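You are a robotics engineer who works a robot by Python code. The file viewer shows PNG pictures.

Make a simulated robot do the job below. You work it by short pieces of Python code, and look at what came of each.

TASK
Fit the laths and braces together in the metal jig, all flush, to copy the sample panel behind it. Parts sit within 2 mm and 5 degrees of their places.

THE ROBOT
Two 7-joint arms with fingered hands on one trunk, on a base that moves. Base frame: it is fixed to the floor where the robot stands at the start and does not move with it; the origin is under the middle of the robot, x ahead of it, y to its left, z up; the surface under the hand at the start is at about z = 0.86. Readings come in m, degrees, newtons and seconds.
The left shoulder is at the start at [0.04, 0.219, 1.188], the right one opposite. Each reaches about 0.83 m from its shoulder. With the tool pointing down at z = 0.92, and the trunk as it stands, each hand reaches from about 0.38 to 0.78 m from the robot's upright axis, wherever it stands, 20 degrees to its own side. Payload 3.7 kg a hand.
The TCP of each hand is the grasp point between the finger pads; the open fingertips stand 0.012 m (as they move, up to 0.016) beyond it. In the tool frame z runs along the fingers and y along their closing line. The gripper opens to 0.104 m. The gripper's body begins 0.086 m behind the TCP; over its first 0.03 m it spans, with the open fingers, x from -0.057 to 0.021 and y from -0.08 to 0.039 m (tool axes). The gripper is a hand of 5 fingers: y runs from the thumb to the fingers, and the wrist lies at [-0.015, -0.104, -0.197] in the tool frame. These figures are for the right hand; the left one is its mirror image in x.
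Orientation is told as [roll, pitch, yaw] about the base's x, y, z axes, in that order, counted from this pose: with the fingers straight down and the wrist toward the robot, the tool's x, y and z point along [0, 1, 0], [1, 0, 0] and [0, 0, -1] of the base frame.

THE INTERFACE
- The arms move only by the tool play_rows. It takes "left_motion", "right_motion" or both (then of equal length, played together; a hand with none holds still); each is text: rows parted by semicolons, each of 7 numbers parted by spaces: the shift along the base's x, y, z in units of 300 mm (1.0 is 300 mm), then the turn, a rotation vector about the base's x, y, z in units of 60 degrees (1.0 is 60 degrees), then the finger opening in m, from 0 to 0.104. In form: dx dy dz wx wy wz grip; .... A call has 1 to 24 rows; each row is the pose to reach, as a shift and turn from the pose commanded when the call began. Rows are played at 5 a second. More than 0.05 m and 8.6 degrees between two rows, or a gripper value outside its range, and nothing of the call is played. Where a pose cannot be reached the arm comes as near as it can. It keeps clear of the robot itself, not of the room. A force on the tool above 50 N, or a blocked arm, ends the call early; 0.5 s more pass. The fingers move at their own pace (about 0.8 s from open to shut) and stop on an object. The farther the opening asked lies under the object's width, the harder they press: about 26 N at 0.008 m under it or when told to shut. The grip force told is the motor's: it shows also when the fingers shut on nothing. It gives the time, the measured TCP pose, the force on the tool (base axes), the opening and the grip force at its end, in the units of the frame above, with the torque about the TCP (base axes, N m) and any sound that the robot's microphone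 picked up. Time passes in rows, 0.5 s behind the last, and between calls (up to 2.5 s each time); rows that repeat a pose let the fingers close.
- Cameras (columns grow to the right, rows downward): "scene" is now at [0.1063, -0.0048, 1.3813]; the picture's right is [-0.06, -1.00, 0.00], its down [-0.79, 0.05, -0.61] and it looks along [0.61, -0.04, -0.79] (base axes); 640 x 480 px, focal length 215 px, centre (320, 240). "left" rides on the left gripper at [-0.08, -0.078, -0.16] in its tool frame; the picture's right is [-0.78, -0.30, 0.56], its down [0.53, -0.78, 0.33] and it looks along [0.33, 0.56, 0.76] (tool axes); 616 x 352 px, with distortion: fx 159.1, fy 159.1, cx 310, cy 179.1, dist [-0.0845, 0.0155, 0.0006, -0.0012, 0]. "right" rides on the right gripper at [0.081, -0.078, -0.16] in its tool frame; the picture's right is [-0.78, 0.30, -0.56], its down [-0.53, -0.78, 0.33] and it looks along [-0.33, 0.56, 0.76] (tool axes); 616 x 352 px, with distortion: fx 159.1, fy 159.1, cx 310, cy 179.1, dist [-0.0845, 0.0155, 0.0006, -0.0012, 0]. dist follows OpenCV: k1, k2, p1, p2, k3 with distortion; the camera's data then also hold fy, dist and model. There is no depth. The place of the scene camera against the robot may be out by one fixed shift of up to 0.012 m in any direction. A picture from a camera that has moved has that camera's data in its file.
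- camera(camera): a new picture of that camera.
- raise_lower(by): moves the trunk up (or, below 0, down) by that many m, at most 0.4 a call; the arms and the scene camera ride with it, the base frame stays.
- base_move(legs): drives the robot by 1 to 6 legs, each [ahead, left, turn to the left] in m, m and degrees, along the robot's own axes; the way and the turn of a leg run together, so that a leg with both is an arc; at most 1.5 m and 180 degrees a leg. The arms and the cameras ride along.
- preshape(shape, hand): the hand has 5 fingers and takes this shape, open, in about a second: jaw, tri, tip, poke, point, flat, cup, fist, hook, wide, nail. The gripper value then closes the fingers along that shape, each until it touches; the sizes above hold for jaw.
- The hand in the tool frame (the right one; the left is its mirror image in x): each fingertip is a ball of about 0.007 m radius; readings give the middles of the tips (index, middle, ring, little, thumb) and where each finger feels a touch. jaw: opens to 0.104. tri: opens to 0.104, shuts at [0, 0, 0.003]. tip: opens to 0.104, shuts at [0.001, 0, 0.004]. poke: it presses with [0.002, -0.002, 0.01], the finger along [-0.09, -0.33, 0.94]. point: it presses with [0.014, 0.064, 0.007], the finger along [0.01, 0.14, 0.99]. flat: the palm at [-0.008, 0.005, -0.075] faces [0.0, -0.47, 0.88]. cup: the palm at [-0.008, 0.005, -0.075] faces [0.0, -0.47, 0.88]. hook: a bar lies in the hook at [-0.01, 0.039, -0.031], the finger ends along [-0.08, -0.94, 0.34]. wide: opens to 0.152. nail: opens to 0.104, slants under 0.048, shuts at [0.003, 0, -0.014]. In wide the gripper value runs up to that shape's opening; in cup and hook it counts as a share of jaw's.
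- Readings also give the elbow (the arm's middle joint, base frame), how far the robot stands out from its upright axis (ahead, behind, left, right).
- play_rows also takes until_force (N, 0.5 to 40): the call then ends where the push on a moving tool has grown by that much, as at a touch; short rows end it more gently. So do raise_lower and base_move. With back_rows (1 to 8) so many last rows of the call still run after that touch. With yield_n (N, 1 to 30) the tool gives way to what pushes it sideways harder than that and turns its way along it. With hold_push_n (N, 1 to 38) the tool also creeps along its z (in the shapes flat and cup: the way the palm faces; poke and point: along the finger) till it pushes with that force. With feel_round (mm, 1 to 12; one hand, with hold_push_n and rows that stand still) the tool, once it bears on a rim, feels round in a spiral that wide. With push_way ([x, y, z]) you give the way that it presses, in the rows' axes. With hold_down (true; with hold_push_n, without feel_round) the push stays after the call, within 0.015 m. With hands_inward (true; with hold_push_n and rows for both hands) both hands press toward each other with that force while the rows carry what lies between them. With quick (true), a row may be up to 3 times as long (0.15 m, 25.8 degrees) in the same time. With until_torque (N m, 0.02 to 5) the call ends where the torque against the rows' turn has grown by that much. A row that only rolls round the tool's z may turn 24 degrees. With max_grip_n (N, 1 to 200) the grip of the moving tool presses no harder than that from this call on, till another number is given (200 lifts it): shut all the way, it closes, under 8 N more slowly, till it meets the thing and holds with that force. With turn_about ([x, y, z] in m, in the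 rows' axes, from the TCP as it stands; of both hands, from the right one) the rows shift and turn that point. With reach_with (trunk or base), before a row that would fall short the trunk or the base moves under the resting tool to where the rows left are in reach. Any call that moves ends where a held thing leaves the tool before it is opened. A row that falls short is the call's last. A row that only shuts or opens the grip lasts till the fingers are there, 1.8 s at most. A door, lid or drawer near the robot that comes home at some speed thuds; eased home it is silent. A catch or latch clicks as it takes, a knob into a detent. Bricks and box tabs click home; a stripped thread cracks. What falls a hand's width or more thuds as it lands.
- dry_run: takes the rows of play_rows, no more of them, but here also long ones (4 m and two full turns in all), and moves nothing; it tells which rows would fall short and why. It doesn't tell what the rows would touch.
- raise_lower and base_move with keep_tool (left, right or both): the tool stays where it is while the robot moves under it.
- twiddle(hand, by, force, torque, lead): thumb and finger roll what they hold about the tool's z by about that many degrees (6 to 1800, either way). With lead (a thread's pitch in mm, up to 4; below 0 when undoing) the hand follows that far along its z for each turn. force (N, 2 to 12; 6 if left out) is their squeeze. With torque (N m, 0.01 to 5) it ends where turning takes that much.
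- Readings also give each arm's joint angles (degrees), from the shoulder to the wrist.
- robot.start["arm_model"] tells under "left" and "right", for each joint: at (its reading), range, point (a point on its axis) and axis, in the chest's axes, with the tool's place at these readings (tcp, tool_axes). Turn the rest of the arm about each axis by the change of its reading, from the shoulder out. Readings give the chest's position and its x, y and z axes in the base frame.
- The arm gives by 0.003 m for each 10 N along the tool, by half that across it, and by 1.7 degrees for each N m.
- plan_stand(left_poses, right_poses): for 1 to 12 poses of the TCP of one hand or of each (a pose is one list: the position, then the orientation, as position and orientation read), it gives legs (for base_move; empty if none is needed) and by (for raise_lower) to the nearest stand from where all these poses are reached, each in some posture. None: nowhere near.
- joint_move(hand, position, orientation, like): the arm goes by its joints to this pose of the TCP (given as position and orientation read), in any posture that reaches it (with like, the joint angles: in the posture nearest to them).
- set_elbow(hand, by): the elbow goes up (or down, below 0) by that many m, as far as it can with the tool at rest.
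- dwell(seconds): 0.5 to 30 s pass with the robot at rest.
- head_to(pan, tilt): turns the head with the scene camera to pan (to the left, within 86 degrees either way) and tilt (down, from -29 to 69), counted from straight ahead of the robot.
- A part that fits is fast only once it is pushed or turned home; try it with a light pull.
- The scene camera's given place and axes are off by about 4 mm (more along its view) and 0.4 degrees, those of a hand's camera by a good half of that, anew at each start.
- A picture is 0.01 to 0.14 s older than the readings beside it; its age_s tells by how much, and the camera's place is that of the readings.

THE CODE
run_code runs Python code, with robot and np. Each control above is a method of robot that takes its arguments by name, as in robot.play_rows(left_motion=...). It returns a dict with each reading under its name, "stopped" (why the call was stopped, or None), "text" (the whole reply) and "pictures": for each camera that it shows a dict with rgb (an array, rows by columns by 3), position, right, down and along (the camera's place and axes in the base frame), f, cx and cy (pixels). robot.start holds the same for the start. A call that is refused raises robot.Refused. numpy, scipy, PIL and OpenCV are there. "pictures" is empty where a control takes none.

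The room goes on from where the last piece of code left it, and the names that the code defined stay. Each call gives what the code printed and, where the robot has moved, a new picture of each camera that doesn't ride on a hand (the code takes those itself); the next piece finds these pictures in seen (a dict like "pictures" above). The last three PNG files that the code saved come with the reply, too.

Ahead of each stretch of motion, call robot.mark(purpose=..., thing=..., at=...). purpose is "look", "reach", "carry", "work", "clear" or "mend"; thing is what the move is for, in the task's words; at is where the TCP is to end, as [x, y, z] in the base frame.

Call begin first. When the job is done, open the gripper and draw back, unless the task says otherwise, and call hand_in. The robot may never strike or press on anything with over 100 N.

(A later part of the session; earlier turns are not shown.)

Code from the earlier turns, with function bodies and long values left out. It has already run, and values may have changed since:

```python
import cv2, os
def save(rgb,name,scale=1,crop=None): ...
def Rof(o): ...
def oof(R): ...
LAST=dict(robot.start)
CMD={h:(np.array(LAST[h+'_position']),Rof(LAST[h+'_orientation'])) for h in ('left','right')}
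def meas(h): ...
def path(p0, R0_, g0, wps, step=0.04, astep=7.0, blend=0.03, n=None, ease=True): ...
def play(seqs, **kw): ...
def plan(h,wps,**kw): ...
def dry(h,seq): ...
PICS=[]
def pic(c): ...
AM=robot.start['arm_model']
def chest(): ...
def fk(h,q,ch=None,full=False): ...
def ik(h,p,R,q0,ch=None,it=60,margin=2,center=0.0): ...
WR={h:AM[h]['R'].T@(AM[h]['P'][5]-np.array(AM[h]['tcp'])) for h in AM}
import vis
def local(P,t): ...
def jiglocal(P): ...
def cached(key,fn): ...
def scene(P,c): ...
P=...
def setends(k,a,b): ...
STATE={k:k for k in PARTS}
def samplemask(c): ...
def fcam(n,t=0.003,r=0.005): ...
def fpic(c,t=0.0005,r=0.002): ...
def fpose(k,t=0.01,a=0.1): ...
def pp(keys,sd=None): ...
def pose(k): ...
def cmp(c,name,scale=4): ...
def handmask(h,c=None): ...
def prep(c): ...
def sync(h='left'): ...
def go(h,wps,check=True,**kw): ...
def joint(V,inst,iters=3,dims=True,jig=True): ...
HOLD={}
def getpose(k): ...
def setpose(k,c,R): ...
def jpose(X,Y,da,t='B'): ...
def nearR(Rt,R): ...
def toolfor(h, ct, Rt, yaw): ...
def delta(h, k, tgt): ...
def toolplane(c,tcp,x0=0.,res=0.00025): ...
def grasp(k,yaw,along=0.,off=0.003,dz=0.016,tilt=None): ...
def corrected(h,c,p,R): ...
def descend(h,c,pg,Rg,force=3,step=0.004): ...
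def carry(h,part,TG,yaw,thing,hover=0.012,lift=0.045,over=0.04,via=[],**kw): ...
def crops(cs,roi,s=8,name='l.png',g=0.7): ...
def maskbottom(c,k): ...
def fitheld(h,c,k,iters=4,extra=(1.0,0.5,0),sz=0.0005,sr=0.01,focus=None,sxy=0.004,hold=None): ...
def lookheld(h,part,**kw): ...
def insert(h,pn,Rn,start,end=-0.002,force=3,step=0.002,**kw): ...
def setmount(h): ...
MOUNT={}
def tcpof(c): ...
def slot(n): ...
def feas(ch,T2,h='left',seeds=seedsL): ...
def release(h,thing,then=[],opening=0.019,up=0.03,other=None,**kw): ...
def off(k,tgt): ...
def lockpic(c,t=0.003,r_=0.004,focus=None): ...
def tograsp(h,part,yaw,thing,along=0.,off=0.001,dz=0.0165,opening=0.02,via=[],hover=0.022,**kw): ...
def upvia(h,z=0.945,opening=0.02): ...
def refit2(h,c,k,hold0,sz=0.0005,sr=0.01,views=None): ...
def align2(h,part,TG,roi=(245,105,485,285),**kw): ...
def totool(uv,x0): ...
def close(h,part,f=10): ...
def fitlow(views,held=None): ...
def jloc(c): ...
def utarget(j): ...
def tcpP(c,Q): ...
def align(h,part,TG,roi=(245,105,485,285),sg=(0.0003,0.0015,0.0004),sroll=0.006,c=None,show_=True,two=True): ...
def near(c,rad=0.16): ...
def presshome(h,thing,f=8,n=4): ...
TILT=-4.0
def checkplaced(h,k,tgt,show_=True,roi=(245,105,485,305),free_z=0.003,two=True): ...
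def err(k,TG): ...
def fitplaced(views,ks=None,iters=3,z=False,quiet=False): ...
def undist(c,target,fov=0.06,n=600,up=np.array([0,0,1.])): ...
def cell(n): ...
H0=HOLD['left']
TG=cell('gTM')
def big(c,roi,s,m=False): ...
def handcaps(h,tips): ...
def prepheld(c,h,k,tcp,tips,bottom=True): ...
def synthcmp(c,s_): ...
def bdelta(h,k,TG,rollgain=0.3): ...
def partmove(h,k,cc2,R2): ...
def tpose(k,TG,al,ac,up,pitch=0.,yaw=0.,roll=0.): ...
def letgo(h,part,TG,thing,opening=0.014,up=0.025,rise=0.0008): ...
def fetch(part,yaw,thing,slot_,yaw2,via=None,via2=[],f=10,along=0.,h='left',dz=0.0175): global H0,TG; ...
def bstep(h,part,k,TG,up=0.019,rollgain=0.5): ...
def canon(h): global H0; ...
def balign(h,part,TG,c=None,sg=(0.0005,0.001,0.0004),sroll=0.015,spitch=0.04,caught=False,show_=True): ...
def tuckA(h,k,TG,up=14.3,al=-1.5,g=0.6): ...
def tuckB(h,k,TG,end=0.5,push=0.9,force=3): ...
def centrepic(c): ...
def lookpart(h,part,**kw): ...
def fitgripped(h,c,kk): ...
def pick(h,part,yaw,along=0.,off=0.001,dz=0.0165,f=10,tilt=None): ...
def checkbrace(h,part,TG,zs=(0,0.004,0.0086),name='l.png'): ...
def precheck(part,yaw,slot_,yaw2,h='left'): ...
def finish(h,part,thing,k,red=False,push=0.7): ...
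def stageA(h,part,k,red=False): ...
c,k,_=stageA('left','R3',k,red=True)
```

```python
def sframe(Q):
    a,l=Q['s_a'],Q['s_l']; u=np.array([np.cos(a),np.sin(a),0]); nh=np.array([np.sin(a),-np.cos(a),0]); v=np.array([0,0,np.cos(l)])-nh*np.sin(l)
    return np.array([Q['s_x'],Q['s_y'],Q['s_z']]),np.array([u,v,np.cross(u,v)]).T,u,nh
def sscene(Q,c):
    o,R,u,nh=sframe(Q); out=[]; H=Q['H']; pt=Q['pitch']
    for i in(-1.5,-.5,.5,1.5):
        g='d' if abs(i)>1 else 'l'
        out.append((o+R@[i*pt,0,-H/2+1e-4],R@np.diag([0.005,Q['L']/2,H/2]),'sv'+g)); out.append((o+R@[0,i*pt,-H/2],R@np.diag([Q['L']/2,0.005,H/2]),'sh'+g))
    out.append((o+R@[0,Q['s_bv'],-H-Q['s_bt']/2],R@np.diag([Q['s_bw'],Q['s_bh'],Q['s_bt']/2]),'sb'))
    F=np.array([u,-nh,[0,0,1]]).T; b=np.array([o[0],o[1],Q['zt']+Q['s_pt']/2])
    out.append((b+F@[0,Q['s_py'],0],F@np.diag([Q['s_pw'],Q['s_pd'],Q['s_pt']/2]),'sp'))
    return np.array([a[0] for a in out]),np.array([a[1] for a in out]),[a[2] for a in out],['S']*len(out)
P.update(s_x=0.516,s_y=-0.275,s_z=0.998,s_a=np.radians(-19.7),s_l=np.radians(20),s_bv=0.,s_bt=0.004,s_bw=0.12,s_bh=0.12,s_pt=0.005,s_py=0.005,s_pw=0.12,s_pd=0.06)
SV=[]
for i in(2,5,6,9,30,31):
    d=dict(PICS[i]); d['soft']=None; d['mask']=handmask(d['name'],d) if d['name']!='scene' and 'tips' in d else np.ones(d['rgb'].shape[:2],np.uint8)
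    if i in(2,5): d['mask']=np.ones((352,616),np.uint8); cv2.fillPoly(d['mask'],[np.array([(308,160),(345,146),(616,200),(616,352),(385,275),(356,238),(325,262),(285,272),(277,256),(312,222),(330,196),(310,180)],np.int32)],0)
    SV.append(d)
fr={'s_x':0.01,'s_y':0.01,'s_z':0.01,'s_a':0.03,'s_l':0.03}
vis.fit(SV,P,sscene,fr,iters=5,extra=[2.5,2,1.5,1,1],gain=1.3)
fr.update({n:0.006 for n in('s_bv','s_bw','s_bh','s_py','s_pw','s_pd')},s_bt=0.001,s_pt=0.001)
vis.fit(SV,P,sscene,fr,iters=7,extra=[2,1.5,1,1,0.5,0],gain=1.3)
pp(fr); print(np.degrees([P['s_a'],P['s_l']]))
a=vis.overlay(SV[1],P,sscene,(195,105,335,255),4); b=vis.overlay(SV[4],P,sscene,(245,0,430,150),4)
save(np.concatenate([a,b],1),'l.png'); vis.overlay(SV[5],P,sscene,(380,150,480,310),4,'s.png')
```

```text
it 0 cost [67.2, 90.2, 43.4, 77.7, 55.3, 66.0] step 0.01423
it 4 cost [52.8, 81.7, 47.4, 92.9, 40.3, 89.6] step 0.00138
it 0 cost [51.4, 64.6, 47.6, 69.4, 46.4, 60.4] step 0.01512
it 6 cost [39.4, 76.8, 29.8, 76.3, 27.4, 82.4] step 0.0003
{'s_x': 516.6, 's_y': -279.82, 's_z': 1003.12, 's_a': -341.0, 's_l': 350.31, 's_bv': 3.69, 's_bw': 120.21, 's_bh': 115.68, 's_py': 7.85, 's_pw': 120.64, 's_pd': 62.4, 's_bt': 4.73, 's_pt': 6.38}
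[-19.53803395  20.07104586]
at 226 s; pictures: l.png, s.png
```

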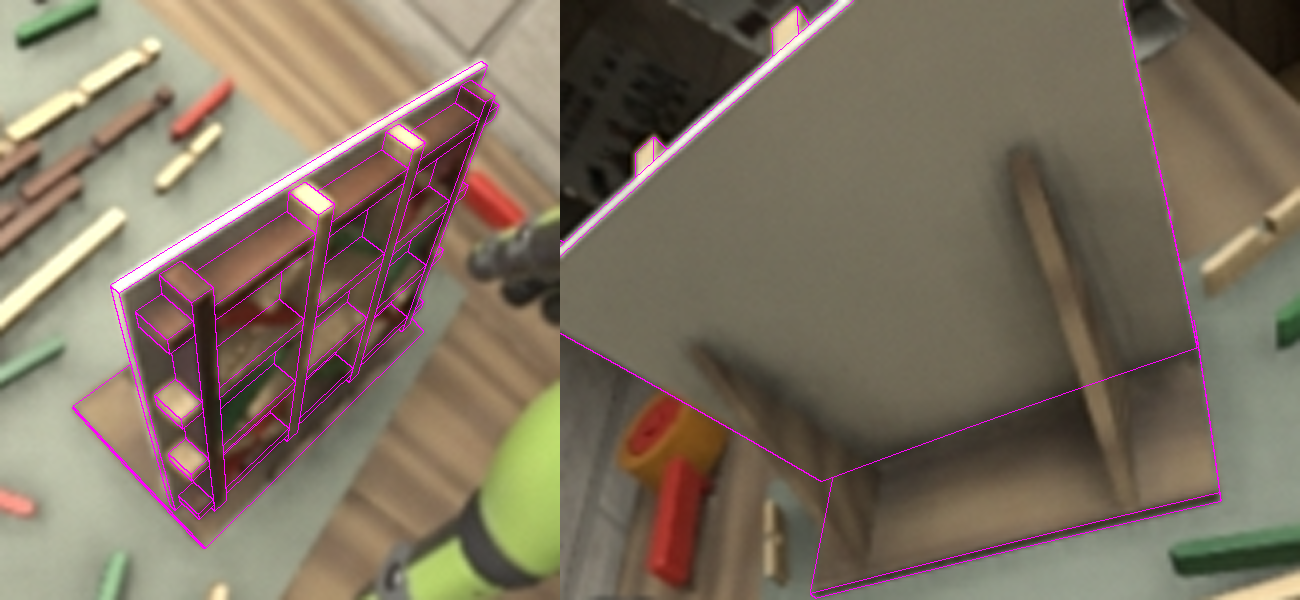

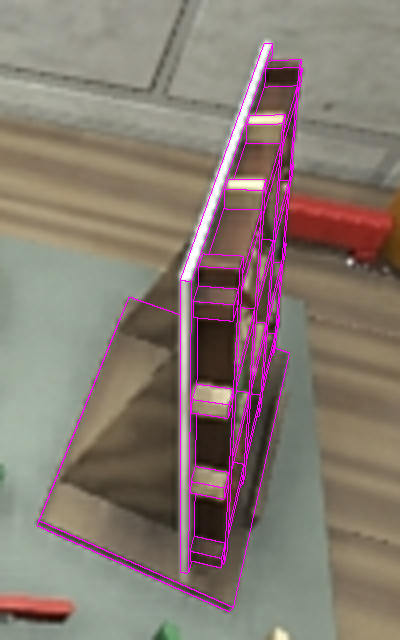

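```python
from scipy.spatial import cKDTree
o_,RS2,u_,nh_=sframe(P); pts=[]
g=np.linspace(-0.121,0.121,50)
for n in(0.0,-0.011,-0.022): pts+= [o_+RS2@[a,b,n] for a in g for b in g]
F_=np.array([u_,-nh_,[0,0,1]]).T; b_=np.array([o_[0],o_[1],P['zt']])
pts+=[b_+F_@[a,P['s_py']+b,0.0065] for a in g for b in np.linspace(-0.063,0.063,26)]
for a in(-0.085,0.085):
    for s1 in np.linspace(0,1,30):
        for s2 in np.linspace(0,1,15):
            A_=b_+F_@[a,0.068,0.006]; B_=o_+RS2@[a,0.05,-0.022]; C_=o_+RS2@[a,-0.12,-0.022]; pts.append(A_+((B_*s1+C_*(1-s1))-A_)*s2)
SAMP=cKDTree(np.array(pts))
sh=[]
for s1 in np.linspace(0,1,45):
    for s2 in np.linspace(0,0.7,60):
        q=np.array([0.435,-0.413])+np.array([0.46,-0.073])*s1+np.array([-0.157,-0.988])*s2
        sh+=[[*q,1.262],[*q,1.29]]+([[*q,z] for z in(1.33,1.38,1.43,1.48)] if s2>0.03 and s1>0.05 else [])
for s1 in np.linspace(0,1,30):
    for s2 in np.linspace(0,1,10): sh.append([0.885-0.36*s1,-0.55+0.057*s1,1.265-0.125*(1-s1)*s2])
for s1 in np.linspace(0,1,60):
    for z in np.linspace(0.87,1.2,20): sh.append([0.23+0.57*s1,-0.63-0.08*s1-(z-0.87)*0.15,z])
for s1 in np.linspace(0,1,30):
    for z in(0.88,0.91,0.94): sh.append([0.77-0.05*s1,-0.35-0.3*s1,z])
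SHELF=cKDTree(np.array(sh))
TIP0=np.array([[-0.0088,0.017,0.004],[0.0085,0.017,0.004],[0.025,-0.007,-0.056],[0.037,-0.008,-0.062],[0,-0.017,0.003]])
def toolspheres(h,tips=None):
    m=1 if h=='left' else -1; tips=TIP0*[m,1,1] if tips is None else tips; C=handcaps(h,tips)[:-3]
    cam=MOUNT[h][0]-0.01*MOUNT[h][1][:,2]; V=lambda x,y,z:np.array([x*m,y,z])
    C+=[(V(x,0.02,-0.082),V(x,-0.035,-0.11),0.02) for x in(-0.002,0.018,0.038)]
    C+=[(V(0.015,-0.042,-0.115),V(0.015,-0.071,-0.153),0.041),(WR[h],WR[h],0.062),(cam,cam,0.028),(cam,V(0.015,-0.07,-0.155),0.018)]
    return np.array([[*(a+(b-a)*t),r_] for a,b,r_ in C for t in np.linspace(0,1,4)])
TS={h:toolspheres(h) for h in('left','right')}
def clear(h,p,R,q=None,ch=None):
    S_=TS[h]; c_=p+S_[:,:3]@R.T; d=SAMP.query(c_)[0]-S_[:,3]; out=[d.min(),(SHELF.query(c_)[0]-S_[:,3]).min()]
    if q is not None:
        pts=fk(h,q,ch,True)[2]; a=np.array([pts[3]+(pts[5]-pts[3])*t for t in np.linspace(0,0.9,8)]+[pts[1]+(pts[3]-pts[1])*t for t in np.linspace(0,1,6)])
        out+=[SAMP.query(a)[0].min()-0.068,SHELF.query(a)[0].min()-0.075,a[:,2].min()]
    return np.array(out)
def audit(h,seq,q0=None,ch=None,verbose=False):
    q=np.array(LAST[h+'_joint angles'] if q0 is None else q0,float); ch=ch or chest(); out=[]
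    for p,R,g in seq:
        q,e=ik(h,p,R,q,ch,center=0.1); d=np.linalg.norm(p+R@WR[h]-ch[0]-ch[1]@AM[h]['P'][1]); out.append(np.r_[clear(h,p,R,q,ch),d,-e])
        if verbose: print(p.round(3),out[-1].round(3),q.round())
    o=np.array(out).min(0); print('min clearance hand-sample %.3f hand-room %.3f arm-sample %.3f arm-room %.3f arm z %.2f wrist dist %.3f ikerr %.4f'%tuple(o)); return q
def W(x,y,z,w,g=0.018): return (np.array([x,y,z]),Rof([0,TILT,w]),g)
for part,yaw in(('G4',-76),('W4',-77)):
    pg,Rg=grasp(part,yaw,0,0,0.0175)
    via=[W(0.414,0.11,0.942,-58),W(0.40,-0.02,0.94,-92),W(0.335,-0.16,0.932,-92)]
    seq=plan('left',via+[(pg+[0,0,0.04],Rg,0.018),(pg,Rg,0.018)],blend=0.04); print(len(seq)); audit('left',seq); print(dry('left',seq).split('\n')[0])
```

```text
13
min clearance hand-sample 0.014 hand-room 0.283 arm-sample 0.057 arm-room 0.292 arm z 1.01 wrist dist 0.238 ikerr -0.0000
every row is in reach
15
min clearance hand-sample 0.013 hand-room 0.232 arm-sample 0.024 arm-room 0.239 arm z 1.02 wrist dist 0.238 ikerr -0.0000
every row is in reach
at 226 s; pictures: scene
```

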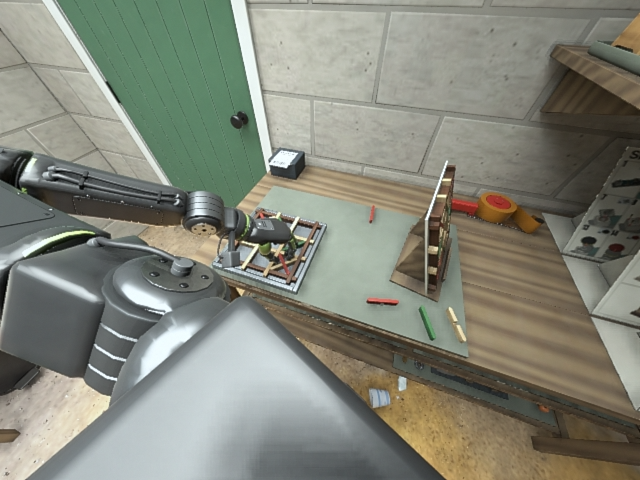

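```python
c=pic('scene'); 
from PIL import Image
Image.fromarray(c['rgb']).resize((1280,960),Image.LANCZOS).save('s.png')
```

```text
at 226 s; pictures: s.png
```

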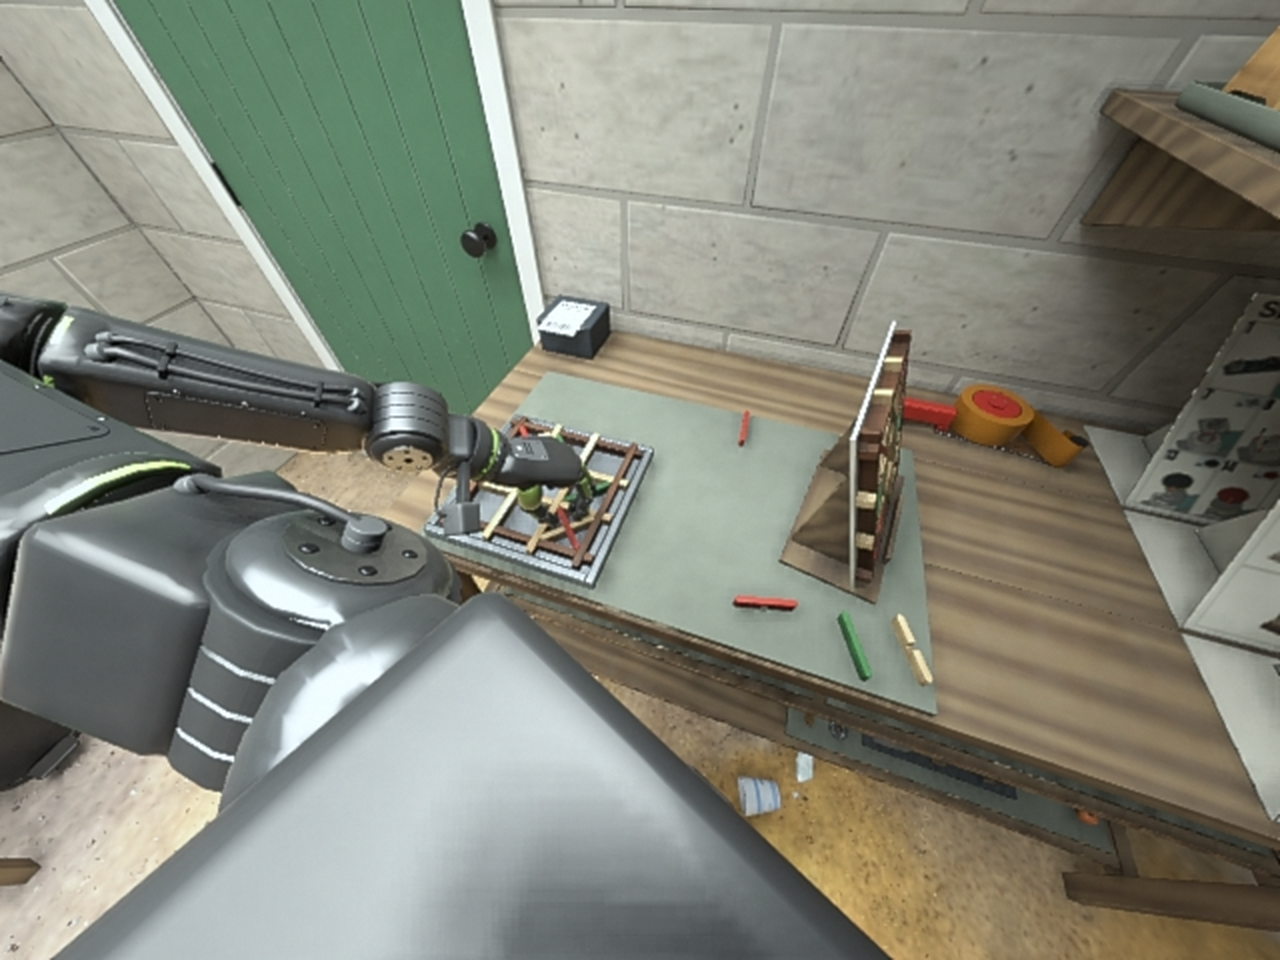

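```python
prep(c)
print({k:STATE[k] for k in ('G4','W4','W3','R2','R4')})
save(vis.overlay(c,P,scene,(350,190,490,360),6),'l.png')
h='left'
viaG=[W(0.414,0.11,0.945,-58),W(0.40,-0.02,0.942,-92),W(0.335,-0.16,0.932,-92)]
pg,Rg=grasp(STATE['G4'],-76,0,0,0.0175); print(pg,oof(Rg))
for pre in (0.04,0.055):
    seq=plan(h,viaG+[(pg+[0,0,pre],Rg,0.018),(pg+[0,0,0.022],Rg,0.018)],blend=0.03)
    print(len(seq),dry(h,seq)[:100]); q=audit(h,seq)
ct,Rt=cell('gBM'); print(ct)
R2_=Rof([0,TILT,-54]); pt=ct+[0,0,0.009]
back=[(pg+[0,0,0.04],Rg,0)]+[(p,R,0) for p,R,g in viaG[:0:-1]]+[(pt+[0,0,0.045],R2_,0),(pt+[0,0,0.022],R2_,0)]
seq2=path(pg,Rg,0,back,blend=0.03); print(len(seq2)); audit(h,seq2,q0=q,verbose=True)
```

```text
{'G4': 'G4', 'W4': 'W4', 'W3': 'W3', 'R2': 'R2', 'R4': 'R4'}
[ 0.32490987 -0.25376216  0.88996919] [  0.          -4.         -76.32419827]
13 every row is in reach
left fingertips at the last pose, as now bent (base frame): [[0.32, -0.271, 0.
min clearance hand-sample 0.018 hand-room 0.278 arm-sample 0.056 arm-room 0.287 arm z 1.02 wrist dist 0.238 ikerr -0.0000
13 every row is in reach
left fingertips at the last pose, as now bent (base frame): [[0.32, -0.271, 0.
min clearance hand-sample 0.017 hand-room 0.274 arm-sample 0.055 arm-room 0.282 arm z 1.03 wrist dist 0.238 ikerr -0.0000
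[0.42319435 0.18078092 0.89289501]
14
[ 0.325 -0.254  0.912] [ 0.019  0.282  0.056  0.289  1.03   0.313 -0.   ] [ 55.  30. -73. 126.  38. -74.  42.]
[ 0.328 -0.224  0.931] [ 0.016  0.294  0.066  0.304  1.053  0.292 -0.   ] [ 58.  37. -72. 131.  45. -71.  37.]
[ 0.332 -0.185  0.931] [ 0.024  0.314  0.09   0.335  1.07   0.275 -0.   ] [ 58.  46. -71. 134.  53. -64.  27.]
[ 0.342 -0.147  0.933] [ 0.039  0.335  0.12   0.366  1.089  0.264 -0.   ] [ 57.  56. -70. 137.  61. -58.  17.]
[ 0.357 -0.112  0.935] [ 0.063  0.358  0.153  0.397  1.11   0.259 -0.   ] [ 56.  65. -68. 138.  68. -53.   9.]
[ 0.374 -0.076  0.938] [ 0.093  0.382  0.186  0.429  1.128  0.26  -0.   ] [ 55.  74. -66. 137.  77. -49.  -1.]
[ 0.39  -0.041  0.941] [ 0.115  0.409  0.22   0.46   1.133  0.266 -0.   ] [ 53.  82. -65. 136.  87. -45. -12.]
[ 0.401 -0.003  0.942] [ 0.142  0.442  0.257  0.495  1.137  0.266 -0.   ] [ 50.  91. -65. 136.  94. -40. -20.]
[0.406 0.034 0.943] [ 0.174  0.473  0.294  0.53   1.142  0.259 -0.   ] [ 48. 101. -66. 138.  97. -33. -22.]
[0.41  0.07  0.944] [ 0.205  0.497  0.327  0.533  1.145  0.256 -0.   ] [ 48. 110. -71. 138. 102. -28. -26.]
[0.415 0.106 0.945] [ 0.239  0.521  0.344  0.533  1.148  0.258 -0.   ] [ 51. 117. -77. 138. 107. -25. -31.]
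[0.419 0.143 0.946] [ 0.275  0.547  0.344  0.533  1.149  0.264 -0.   ] [ 57. 123. -84. 137. 111. -24. -35.]
[0.423 0.178 0.941] [ 0.31   0.574  0.344  0.533  1.144  0.275 -0.   ] [ 62. 127. -90. 134. 112. -24. -36.]
[0.423 0.181 0.924] [ 0.308  0.576  0.344  0.533  1.128  0.279 -0.   ] [ 63. 125. -94. 133. 109. -22. -36.]
min clearance hand-sample 0.016 hand-room 0.282 arm-sample 0.056 arm-room 0.289 arm z 1.03 wrist dist 0.256 ikerr -0.0000
at 226 s; pictures: scene, l.png
```

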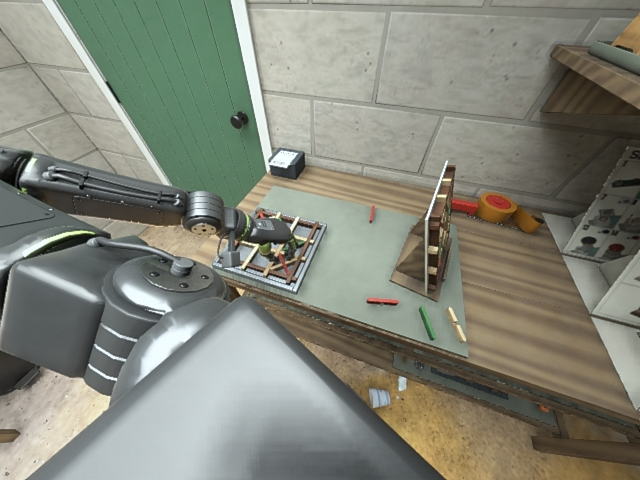

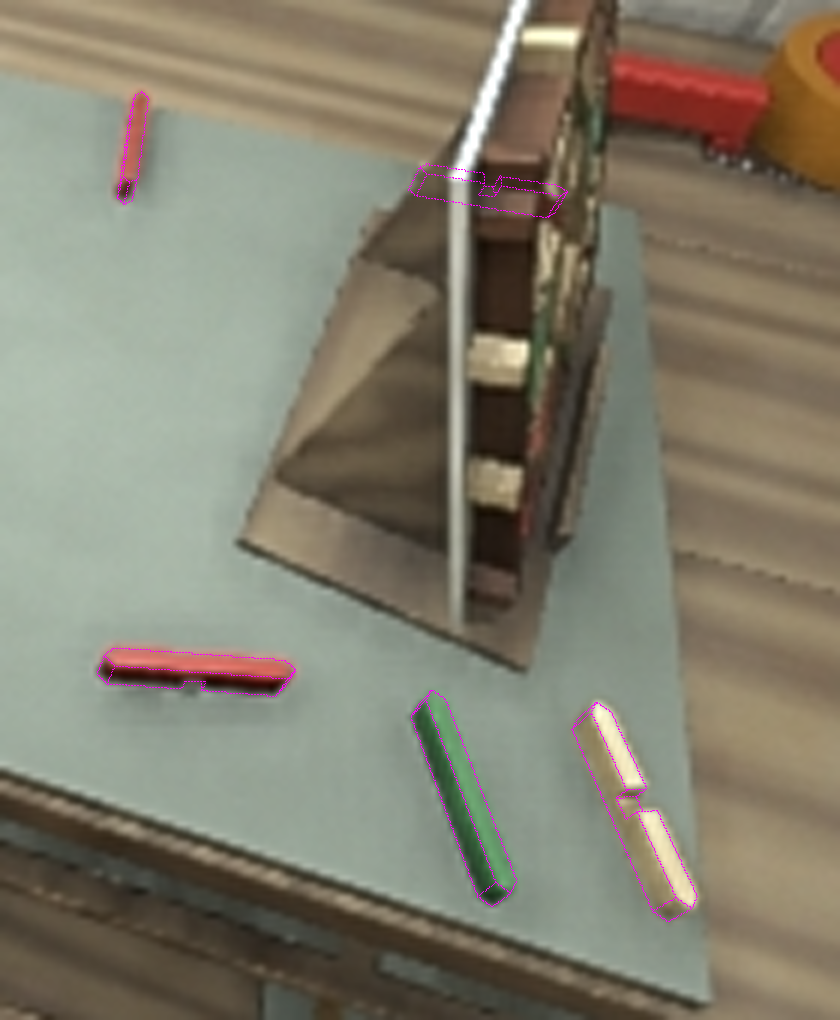

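```python
r=tograsp('left','G4',-76,'green brace',along=0,off=0.0,dz=0.0175,opening=0.018,via=viaG)
print(r['stopped'], np.round(LAST['left_joint angles']))
c=lookpart('left','G4')
save(vis.overlay(c,P,scene,(200,40,560,352),3),'l.png')
```

```text
t 229.5 stop None left [0.325, -0.2541, 0.9098] [-0.1, -3.9, -76.5] F [0.7, -0.1, -0.5] T [0.03, 0.03, -0.02] w 0.0183 gf 0.1 q [45.1, 26.6, -62.5, 126.8, 35.1, -80.5, 33.5] {}
None [ 45.  27. -62. 127.  35. -80.  34.]
('G4', 0.3259, -0.2541, 13.86) moved [ 1.   -0.32  0.18]
at 230 s; pictures: scene, l.png
```

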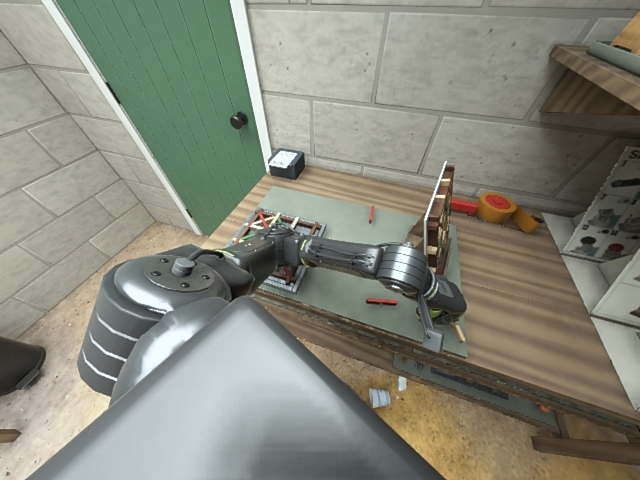

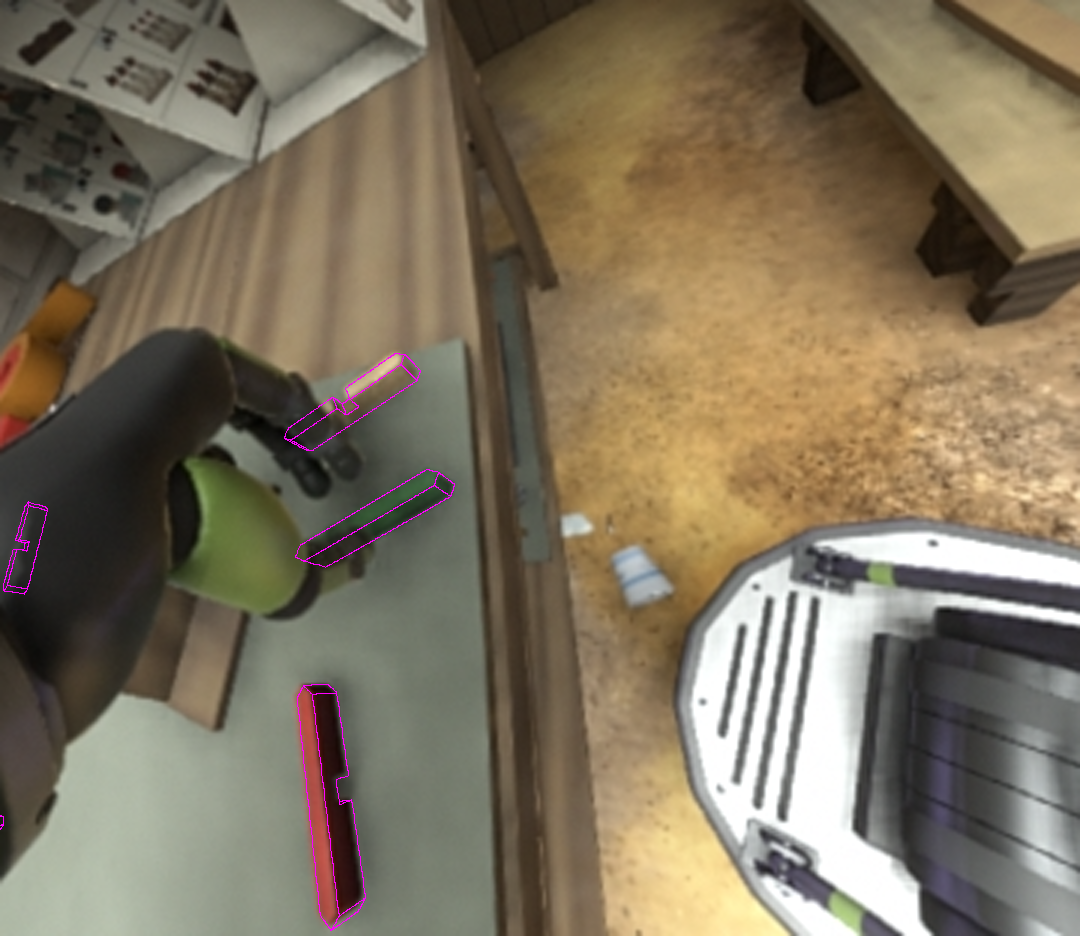

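```python
print(np.array(LAST['left_fingertips'])); p,R=meas('left'); print((p+np.array(LAST['left_fingertips'])@R.T).round(3))
```

```text
[[-0.009   0.0161  0.0039]
 [ 0.008   0.0164  0.0045]
 [ 0.0251 -0.007  -0.0551]
 [ 0.0374 -0.0082 -0.0624]
 [ 0.0006 -0.0175  0.004 ]]
[[ 0.32  -0.272  0.907]
 [ 0.337 -0.268  0.906]
 [ 0.347 -0.238  0.964]
 [ 0.359 -0.233  0.971]
 [ 0.322 -0.237  0.905]]
at 230 s; pictures: none, as the robot has not moved
```

```python
def fetch2(part,yaw,thing,slot_,yaw2,via2=[],f=10,along=0.,h='left',dz=0.0175,lift=0.055):
    global H0,TG
    c=pick(h,part,yaw,along=along,off=0.0,dz=dz,f=f); H0=HOLD[h]
    TG=cell(slot_); carry(h,part,TG,yaw2,thing,lift=lift,over=0.045,hover=0.022,via=via2,blend=0.03)
    return balign(h,part,TG)
backG=[(p,R,0) for p,R,g in viaG[:0:-1]]
c,k,_=fetch2('G4',-76,'green brace','gBM',-54,via2=backG,lift=0.042)
```

```text
('G4', 0.3259, -0.2542, 13.71) moved [ 0.02 -0.08 -0.14]
part cost 12
t 231.2 stop None left [0.3269, -0.2536, 0.8908] [0.3, -4.2, -76.3] F [0.5, 0.2, 0.2] T [-0.02, 0.05, -0.01] w 0.0183 gf 0.0 q [42.7, 27.3, -63.9, 125.7, 31.7, -77.7, 33.0] {}
t 232.3 stop None left [0.327, -0.2538, 0.8908] [0.3, -4.1, -76.3] F [-0.9, -0.9, 0.0] T [0.0, -0.01, 0.0] w 0.0037 gf 10.4 q [42.8, 27.2, -63.9, 125.6, 31.8, -77.7, 32.9] {'left_mean force': [0.06, 0.14, 0.55], 'left_touch': [[-0.0089, 0.0025, 0.004], [0.0078, 0.0019, 0.0036], None, None, [-0.0007, -0.0061, 0.0028]], 'right_mean force': [0.02, 0.05, 0.14]}
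gripped; in tool [-0.5 -2.7  9.6] yaw in tool 0.7 cost 21
t 236.2 stop None left [0.4256, 0.1785, 0.923] [0.3, -4.1, -55.1] F [0.8, -0.8, -0.1] T [0.0, 0.02, 0.0] w 0.003 gf 9.8 q [50.6, 125.3, -88.2, 133.3, 123.0, -15.4, -48.9] {'left_touch': [[-0.0093, 0.0024, 0.0039], [0.0074, 0.0022, 0.004], None, None, [0.0003, -0.006, 0.0026]]}
G4@h173 cost [73, 118] [50, 108] pic [1.0, 1.4, 0.3, 4.9, 3.5, -0.9] slip [ 0.4 -0.  -0.6] turn [-0.4 -1.2  1.2] near tip over top 3.8
part off target: along 1.6 across 1.1 up 21.9 mm; roll,pitch,yaw [-0.17 -1.28  0.77]
at 236 s; pictures: scene, l0.png, l.png
```

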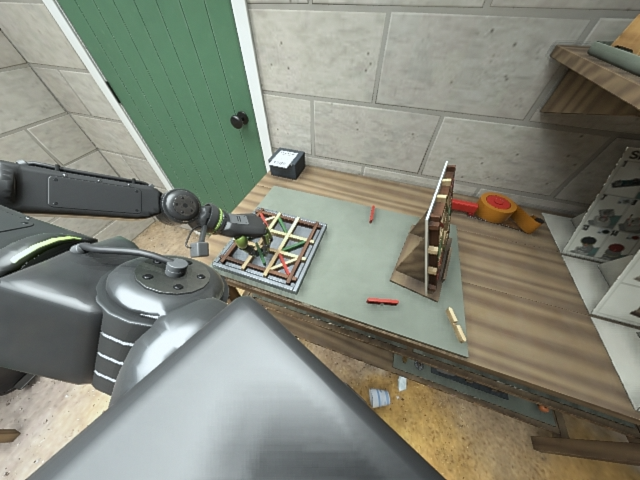

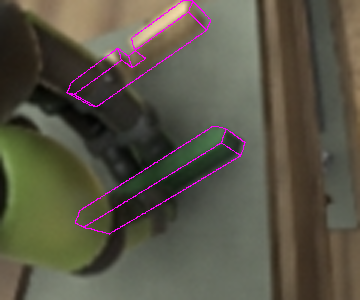

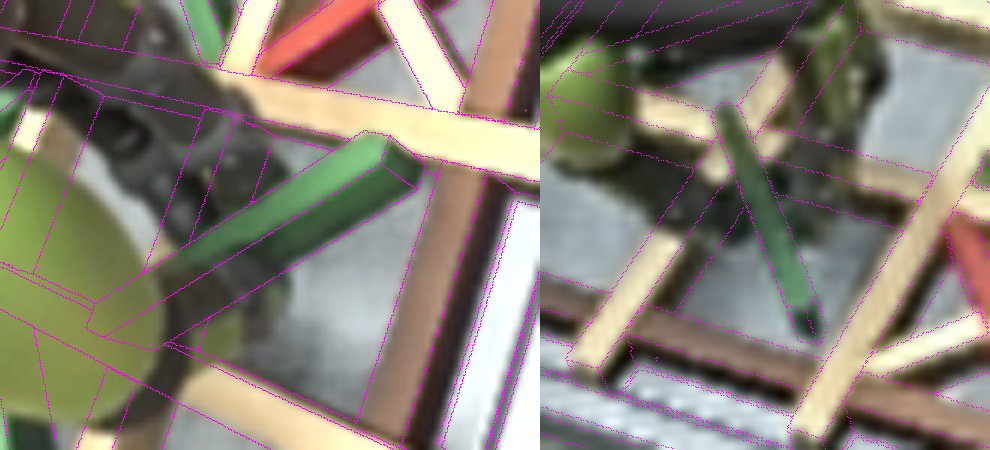

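```python
c,k,_=stageA('left','G4',k,red=False)
```

```text
t 237.4 stop None left [0.4234, 0.178, 0.9168] [-0.8, -4.2, -55.5] F [1.2, 0.2, 1.6] T [-0.02, 0.04, 0.03] w 0.003 gf 10.1 q [52.0, 124.1, -90.1, 132.6, 123.6, -16.0, -50.0] {'left_touch': [[-0.0091, 0.0019, 0.0038], [0.0076, 0.0028, 0.0046], None, None, [-0.0006, -0.0062, 0.0029]]}
G4@h175 cost [59, 122] [45, 125] pic [0.1, 1.3, 0.2, 0.0, 4.0, -3.1] slip [ 0.8  0.4 -0. ] turn [-0.2  3.6  1.2] near tip over top 0.4
part off target: along -2.2 across -0.6 up 14.4 mm; roll,pitch,yaw [-0.02  4.87  0.24]
at 237 s; pictures: scene, l.png
```

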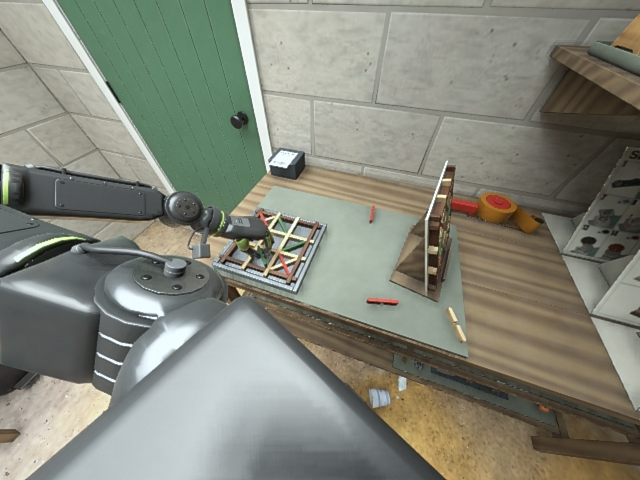

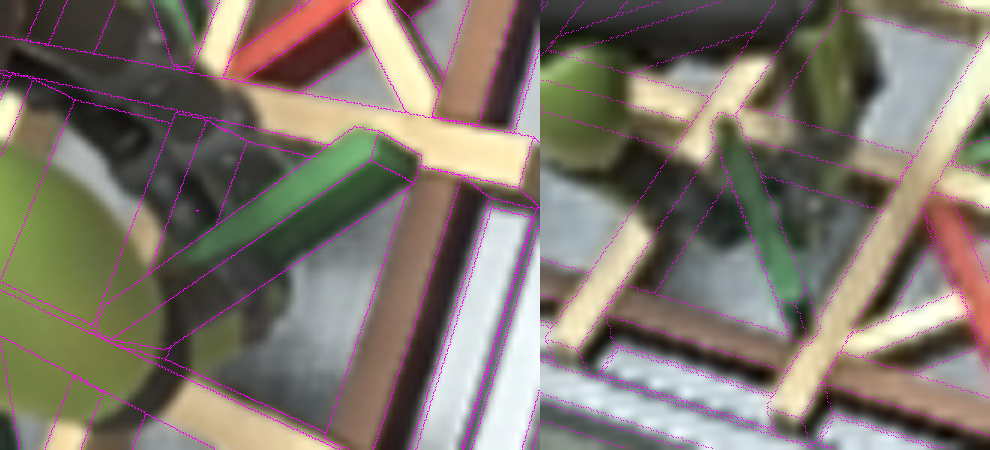

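```python
c=finish('left','G4','green brace',k,red=False,push=0.7)
```

```text
t 239.2 stop stopped in row 7 (left hand): the force on the tool changed by as much as was asked; the commanded pose now lies on the row's line, as far along as the tool got left [0.4246, 0.178, 0.91] [1.4, -4.1, -55.8] F [0.2, 0.8, 0.6] T [-0.01, 0.01, -0.02] w 0.003 gf 10.5 q [49.4, 123.5, -90.0, 133.1, 120.6, -12.1, -49.0] {'left_touch': [[-0.0087, 0.0025, 0.0036], [0.0078, 0.0026, 0.0036], None, None, [-0.0001, -0.0058, 0.0031]]}
G4@h177 cost [68, 122] [53, 121] pic [-0.1, 1.4, 1.3, -1.7, 6.6, -2.9] slip [ 0.9  0.4 -0.7] turn [ 0.3 13.8  0. ] near tip over top 0.0
part off target: along -0.3 across -0.5 up 8.5 mm; roll,pitch,yaw [ 0.61 12.96 -1.02]
Traceback (most recent call last):
  File "code118", line 1, in <module>
    c=finish('left','G4','green brace',k,red=False,push=0.7)
  File "code101", line 7, in finish
    if not ok: raise RuntimeError('brace is not in')
               ^^^^^^^^^^^^^^^^^^^^^^^^^^^^^^^^^^^^^
RuntimeError: brace is not in
at 239 s; pictures: scene, l.png
```

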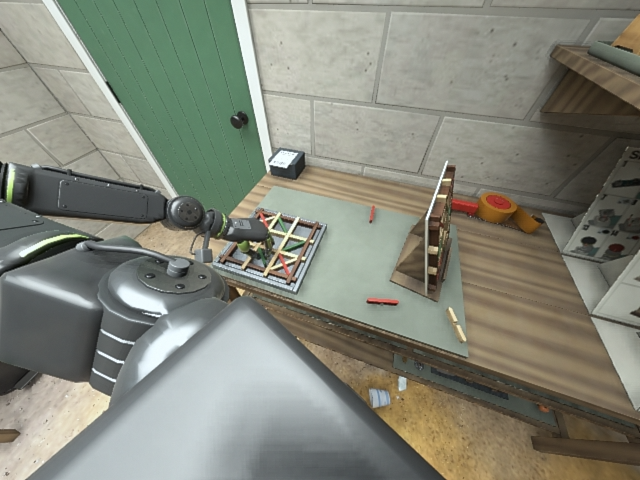

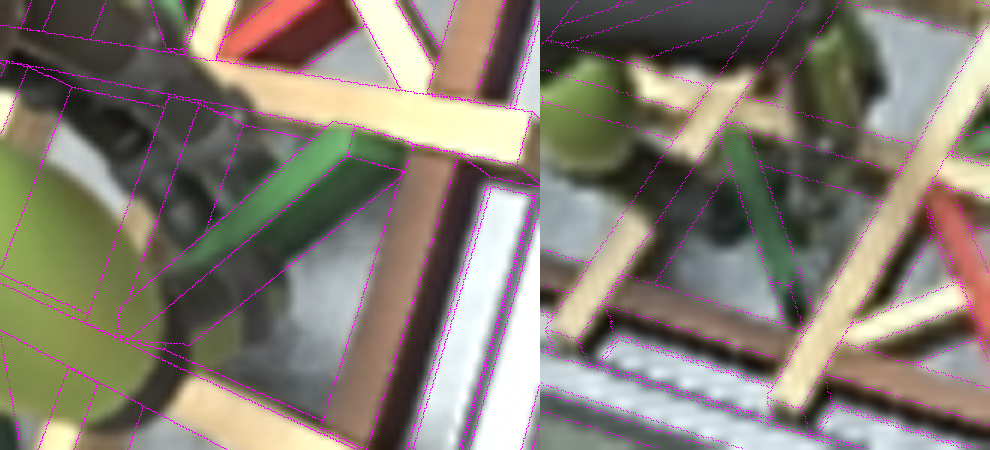

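```python
print(len(PICS))
cs=[PICS[i] for i in (173,175,177)]
save(np.concatenate([big(v,(318,180,358,215),10) for v in cs],1),'l.png')
save(np.concatenate([vis.overlay(v,P,scene,(318,180,358,215),10) for v in cs],1),'l2.png')
```

```text
179
at 239 s; pictures: l.png, l2.png
```

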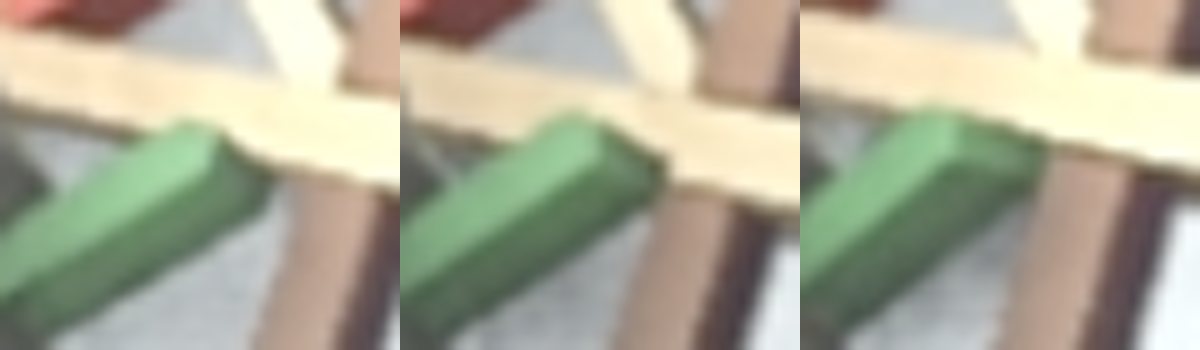

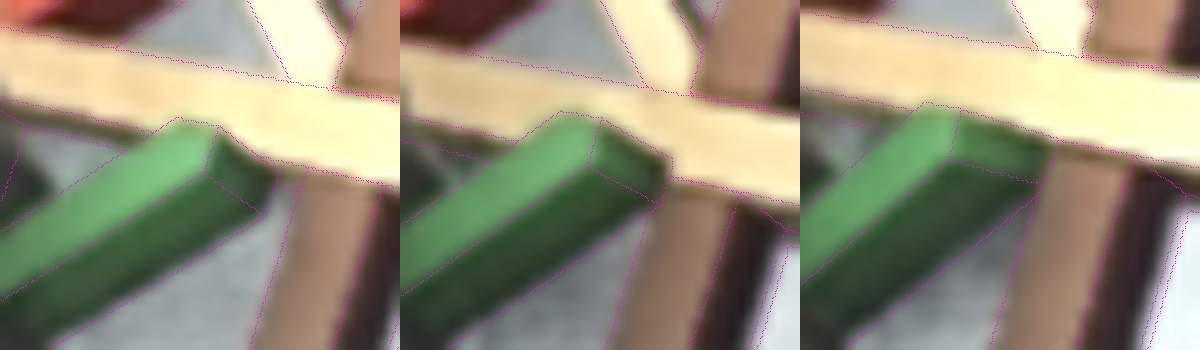

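```python
h='left'; k=STATE['G4']; d,w=err(k,TG); print(d,w)
seq=[(*partmove(h,k,*tpose(k,TG,al,ac,17.3-38*np.sin(np.radians(pt))+ex,pt,yw,w[0])),0) for al,ac,pt,ex,yw in((-0.4,-0.4,9.5,0.3,-0.8),(-0.3,-0.2,6,0.4,-0.5),(0.3,0,3.2,0.2,-0.2))]
print(dry(h,seq)[:80]); audit(h,seq,verbose=True)
robot.mark(purpose='mend',thing='green brace',at=seq[-1][0].round(4).tolist())
r=play({h:seq},until_force=4)
c,k,_=balign(h,'G4',TG,spitch=0.1)
```

```text
[-0.27555241 -0.46055509  8.53500614] [ 0.61100412 12.96153572 -1.02151155]
every row is in reach
left fingertips at the last pose, as now bent (base frame)
[0.424 0.178 0.913] [ 0.301  0.573  0.345  0.534  1.124  0.269 -0.   ] [ 40. 124. -85. 136. 109.  -5. -38.]
[0.424 0.178 0.915] [ 0.3    0.573  0.345  0.534  1.13   0.256 -0.   ] [ 18. 127. -74. 138. 107.  11. -34.]
[0.424 0.178 0.917] [ 0.3    0.573  0.345  0.534  1.133  0.247 -0.   ] [ 10. 129. -70. 140. 114.  19. -40.]
min clearance hand-sample 0.300 hand-room 0.573 arm-sample 0.345 arm-room 0.534 arm z 1.12 wrist dist 0.247 ikerr -0.0000
t 240.4 stop None left [0.4233, 0.1772, 0.9163] [11.7, -3.9, -55.9] F [-0.1, -0.2, -0.6] T [-0.02, -0.01, 0.0] w 0.0026 gf 10.1 q [16.8, 128.5, -74.3, 140.6, 117.7, 15.3, -46.9] {'left_touch': [[-0.0088, 0.0025, 0.0045], [0.0088, 0.0025, 0.0042], None, None, [0.0, -0.0053, 0.0025]]}
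G4@h179 cost [57, 118] [39, 124] pic [0.7, 1.2, 0.8, 0.7, 3.6, -2.6] slip [ 0.7  0.3 -0.6] turn [-0.6 12.9 -0. ] near tip over top -0.9
part off target: along 0.1 across -0.9 up 15.2 mm; roll,pitch,yaw [-0.28  1.74 -0.46]
at 240 s; pictures: scene, l.png
```

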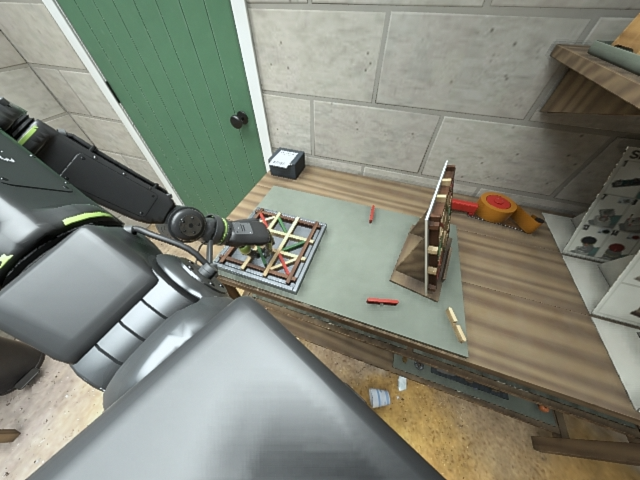

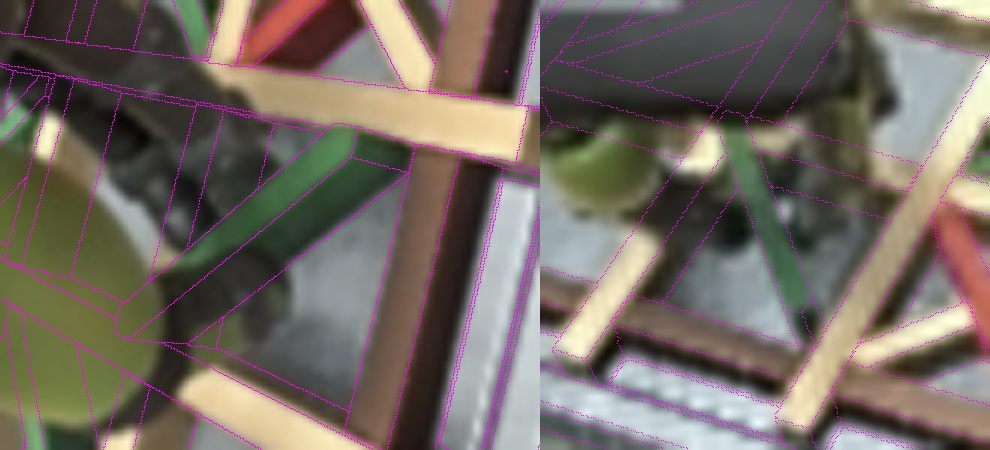

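```python
robot.mark(purpose='work',thing='green brace',at=(CMD['left'][0]-[0,0,0.015]).round(4).tolist())
d,w=err(k,TG)
seq=[(*partmove(h,k,*tpose(k,TG,al,ac,z,pt,w[2]*0.5,w[0])),0) for al,ac,z,pt in((0.5,-0.4,14.4,w[1]),(0.5,-0.4,12.8,w[1]),(0.3,-0.3,10.5,1.2))]
print(dry(h,seq)[:80])
r=play({h:seq},until_force=3)
c,k,_=balign(h,'G4',TG,spitch=0.1)
```

```text
every row is in reach
left fingertips at the last pose, as now bent (base frame)
t 241.4 stop None left [0.4236, 0.179, 0.9131] [12.1, -3.9, -55.4] F [-0.8, 0.1, 0.0] T [-0.03, -0.02, 0.0] w 0.0026 gf 10.6 q [15.1, 127.9, -74.5, 140.8, 118.8, 17.7, -48.4] {'left_touch': [[-0.0095, 0.0022, 0.0036], [0.0086, 0.0019, 0.0038], None, None, [-0.0006, -0.0057, 0.0028]]}
G4@h181 cost [56, 115] [43, 110] pic [-0.5, 0.7, 1.7, 1.4, 4.9, -0.8] slip [ 0.3  0.2 -0.5] turn [-0.8 11.6  0.4] near tip over top -6.3
part off target: along -0.1 across 0.5 up 10.9 mm; roll,pitch,yaw [-0.73  0.01  0.57]
at 241 s; pictures: scene, l.png
```

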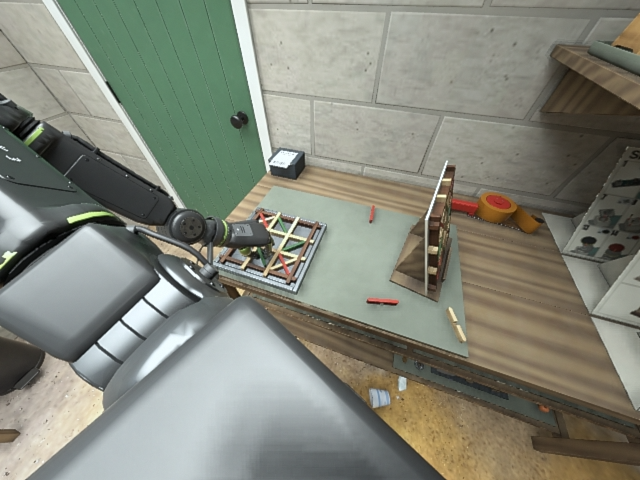

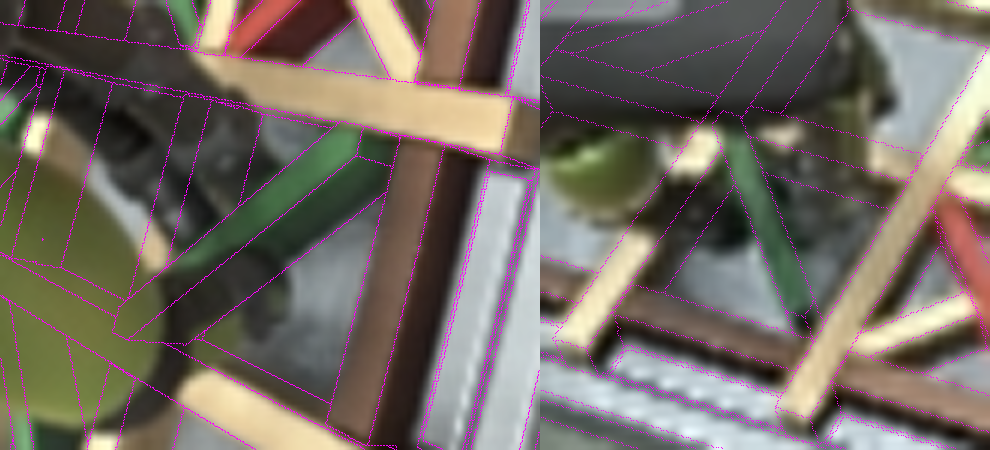

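```python
d,w=err(k,TG)
seq=[(*partmove(h,k,*tpose(k,TG,d[0],d[1]*0.5,z,w[1],w[2]*0.6,w[0])),0) for z in(8,5.2,2.6,0.3)]
print(dry(h,seq)[:80])
r=play({h:seq},until_force=3)
c,k,_=balign(h,'G4',TG,spitch=0.1); d,w=err(k,TG)
assert d[2]<5 and abs(w[1])<6
letgo(h,'G4',TG,'green brace',opening=0.015,up=0.025,rise=0.0005)
c=checkbrace(h,'G4',TG,zs=(0,0.004),name='l2.png')
```

```text
every row is in reach
left fingertips at the last pose, as now bent (base frame)
t 242.7 stop None left [0.4235, 0.1786, 0.9023] [12.1, -3.9, -55.9] F [0.4, 0.2, 0.1] T [0.0, -0.01, 0.01] w 0.0026 gf 10.0 q [13.5, 125.8, -74.5, 139.8, 118.9, 19.1, -49.8] {'left_touch': [[-0.0094, 0.0018, 0.004], [0.0096, 0.0021, 0.0036], None, None, [-0.0005, -0.006, 0.0033]]}
G4@h183 cost [68, 112] [46, 106] pic [-1.7, 1.0, 0.4, 2.2, 2.8, 0.8] slip [ 0.3  0.4 -0.3] turn [-0.7 12.6  0.5] near tip over top -16.4
part off target: along -0.5 across 0.2 up 0.2 mm; roll,pitch,yaw [-0.65  0.92  0.14]
t 244.7 stop None left [0.424, 0.179, 0.9262] [12.0, -3.9, -55.9] F [0.1, -0.7, -0.3] T [0.0, 0.04, -0.03] w 0.0148 gf 0.0 q [18.3, 130.4, -74.5, 141.5, 116.0, 14.2, -44.8] {}
G4@j off: along 0.2 across 0.0 up 0.4 mm; rpy [-0.   -0.34 -0.02] [(82, 0.4), (83, 0.4)]
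at 245 s; pictures: scene, l.png, l2.png
```

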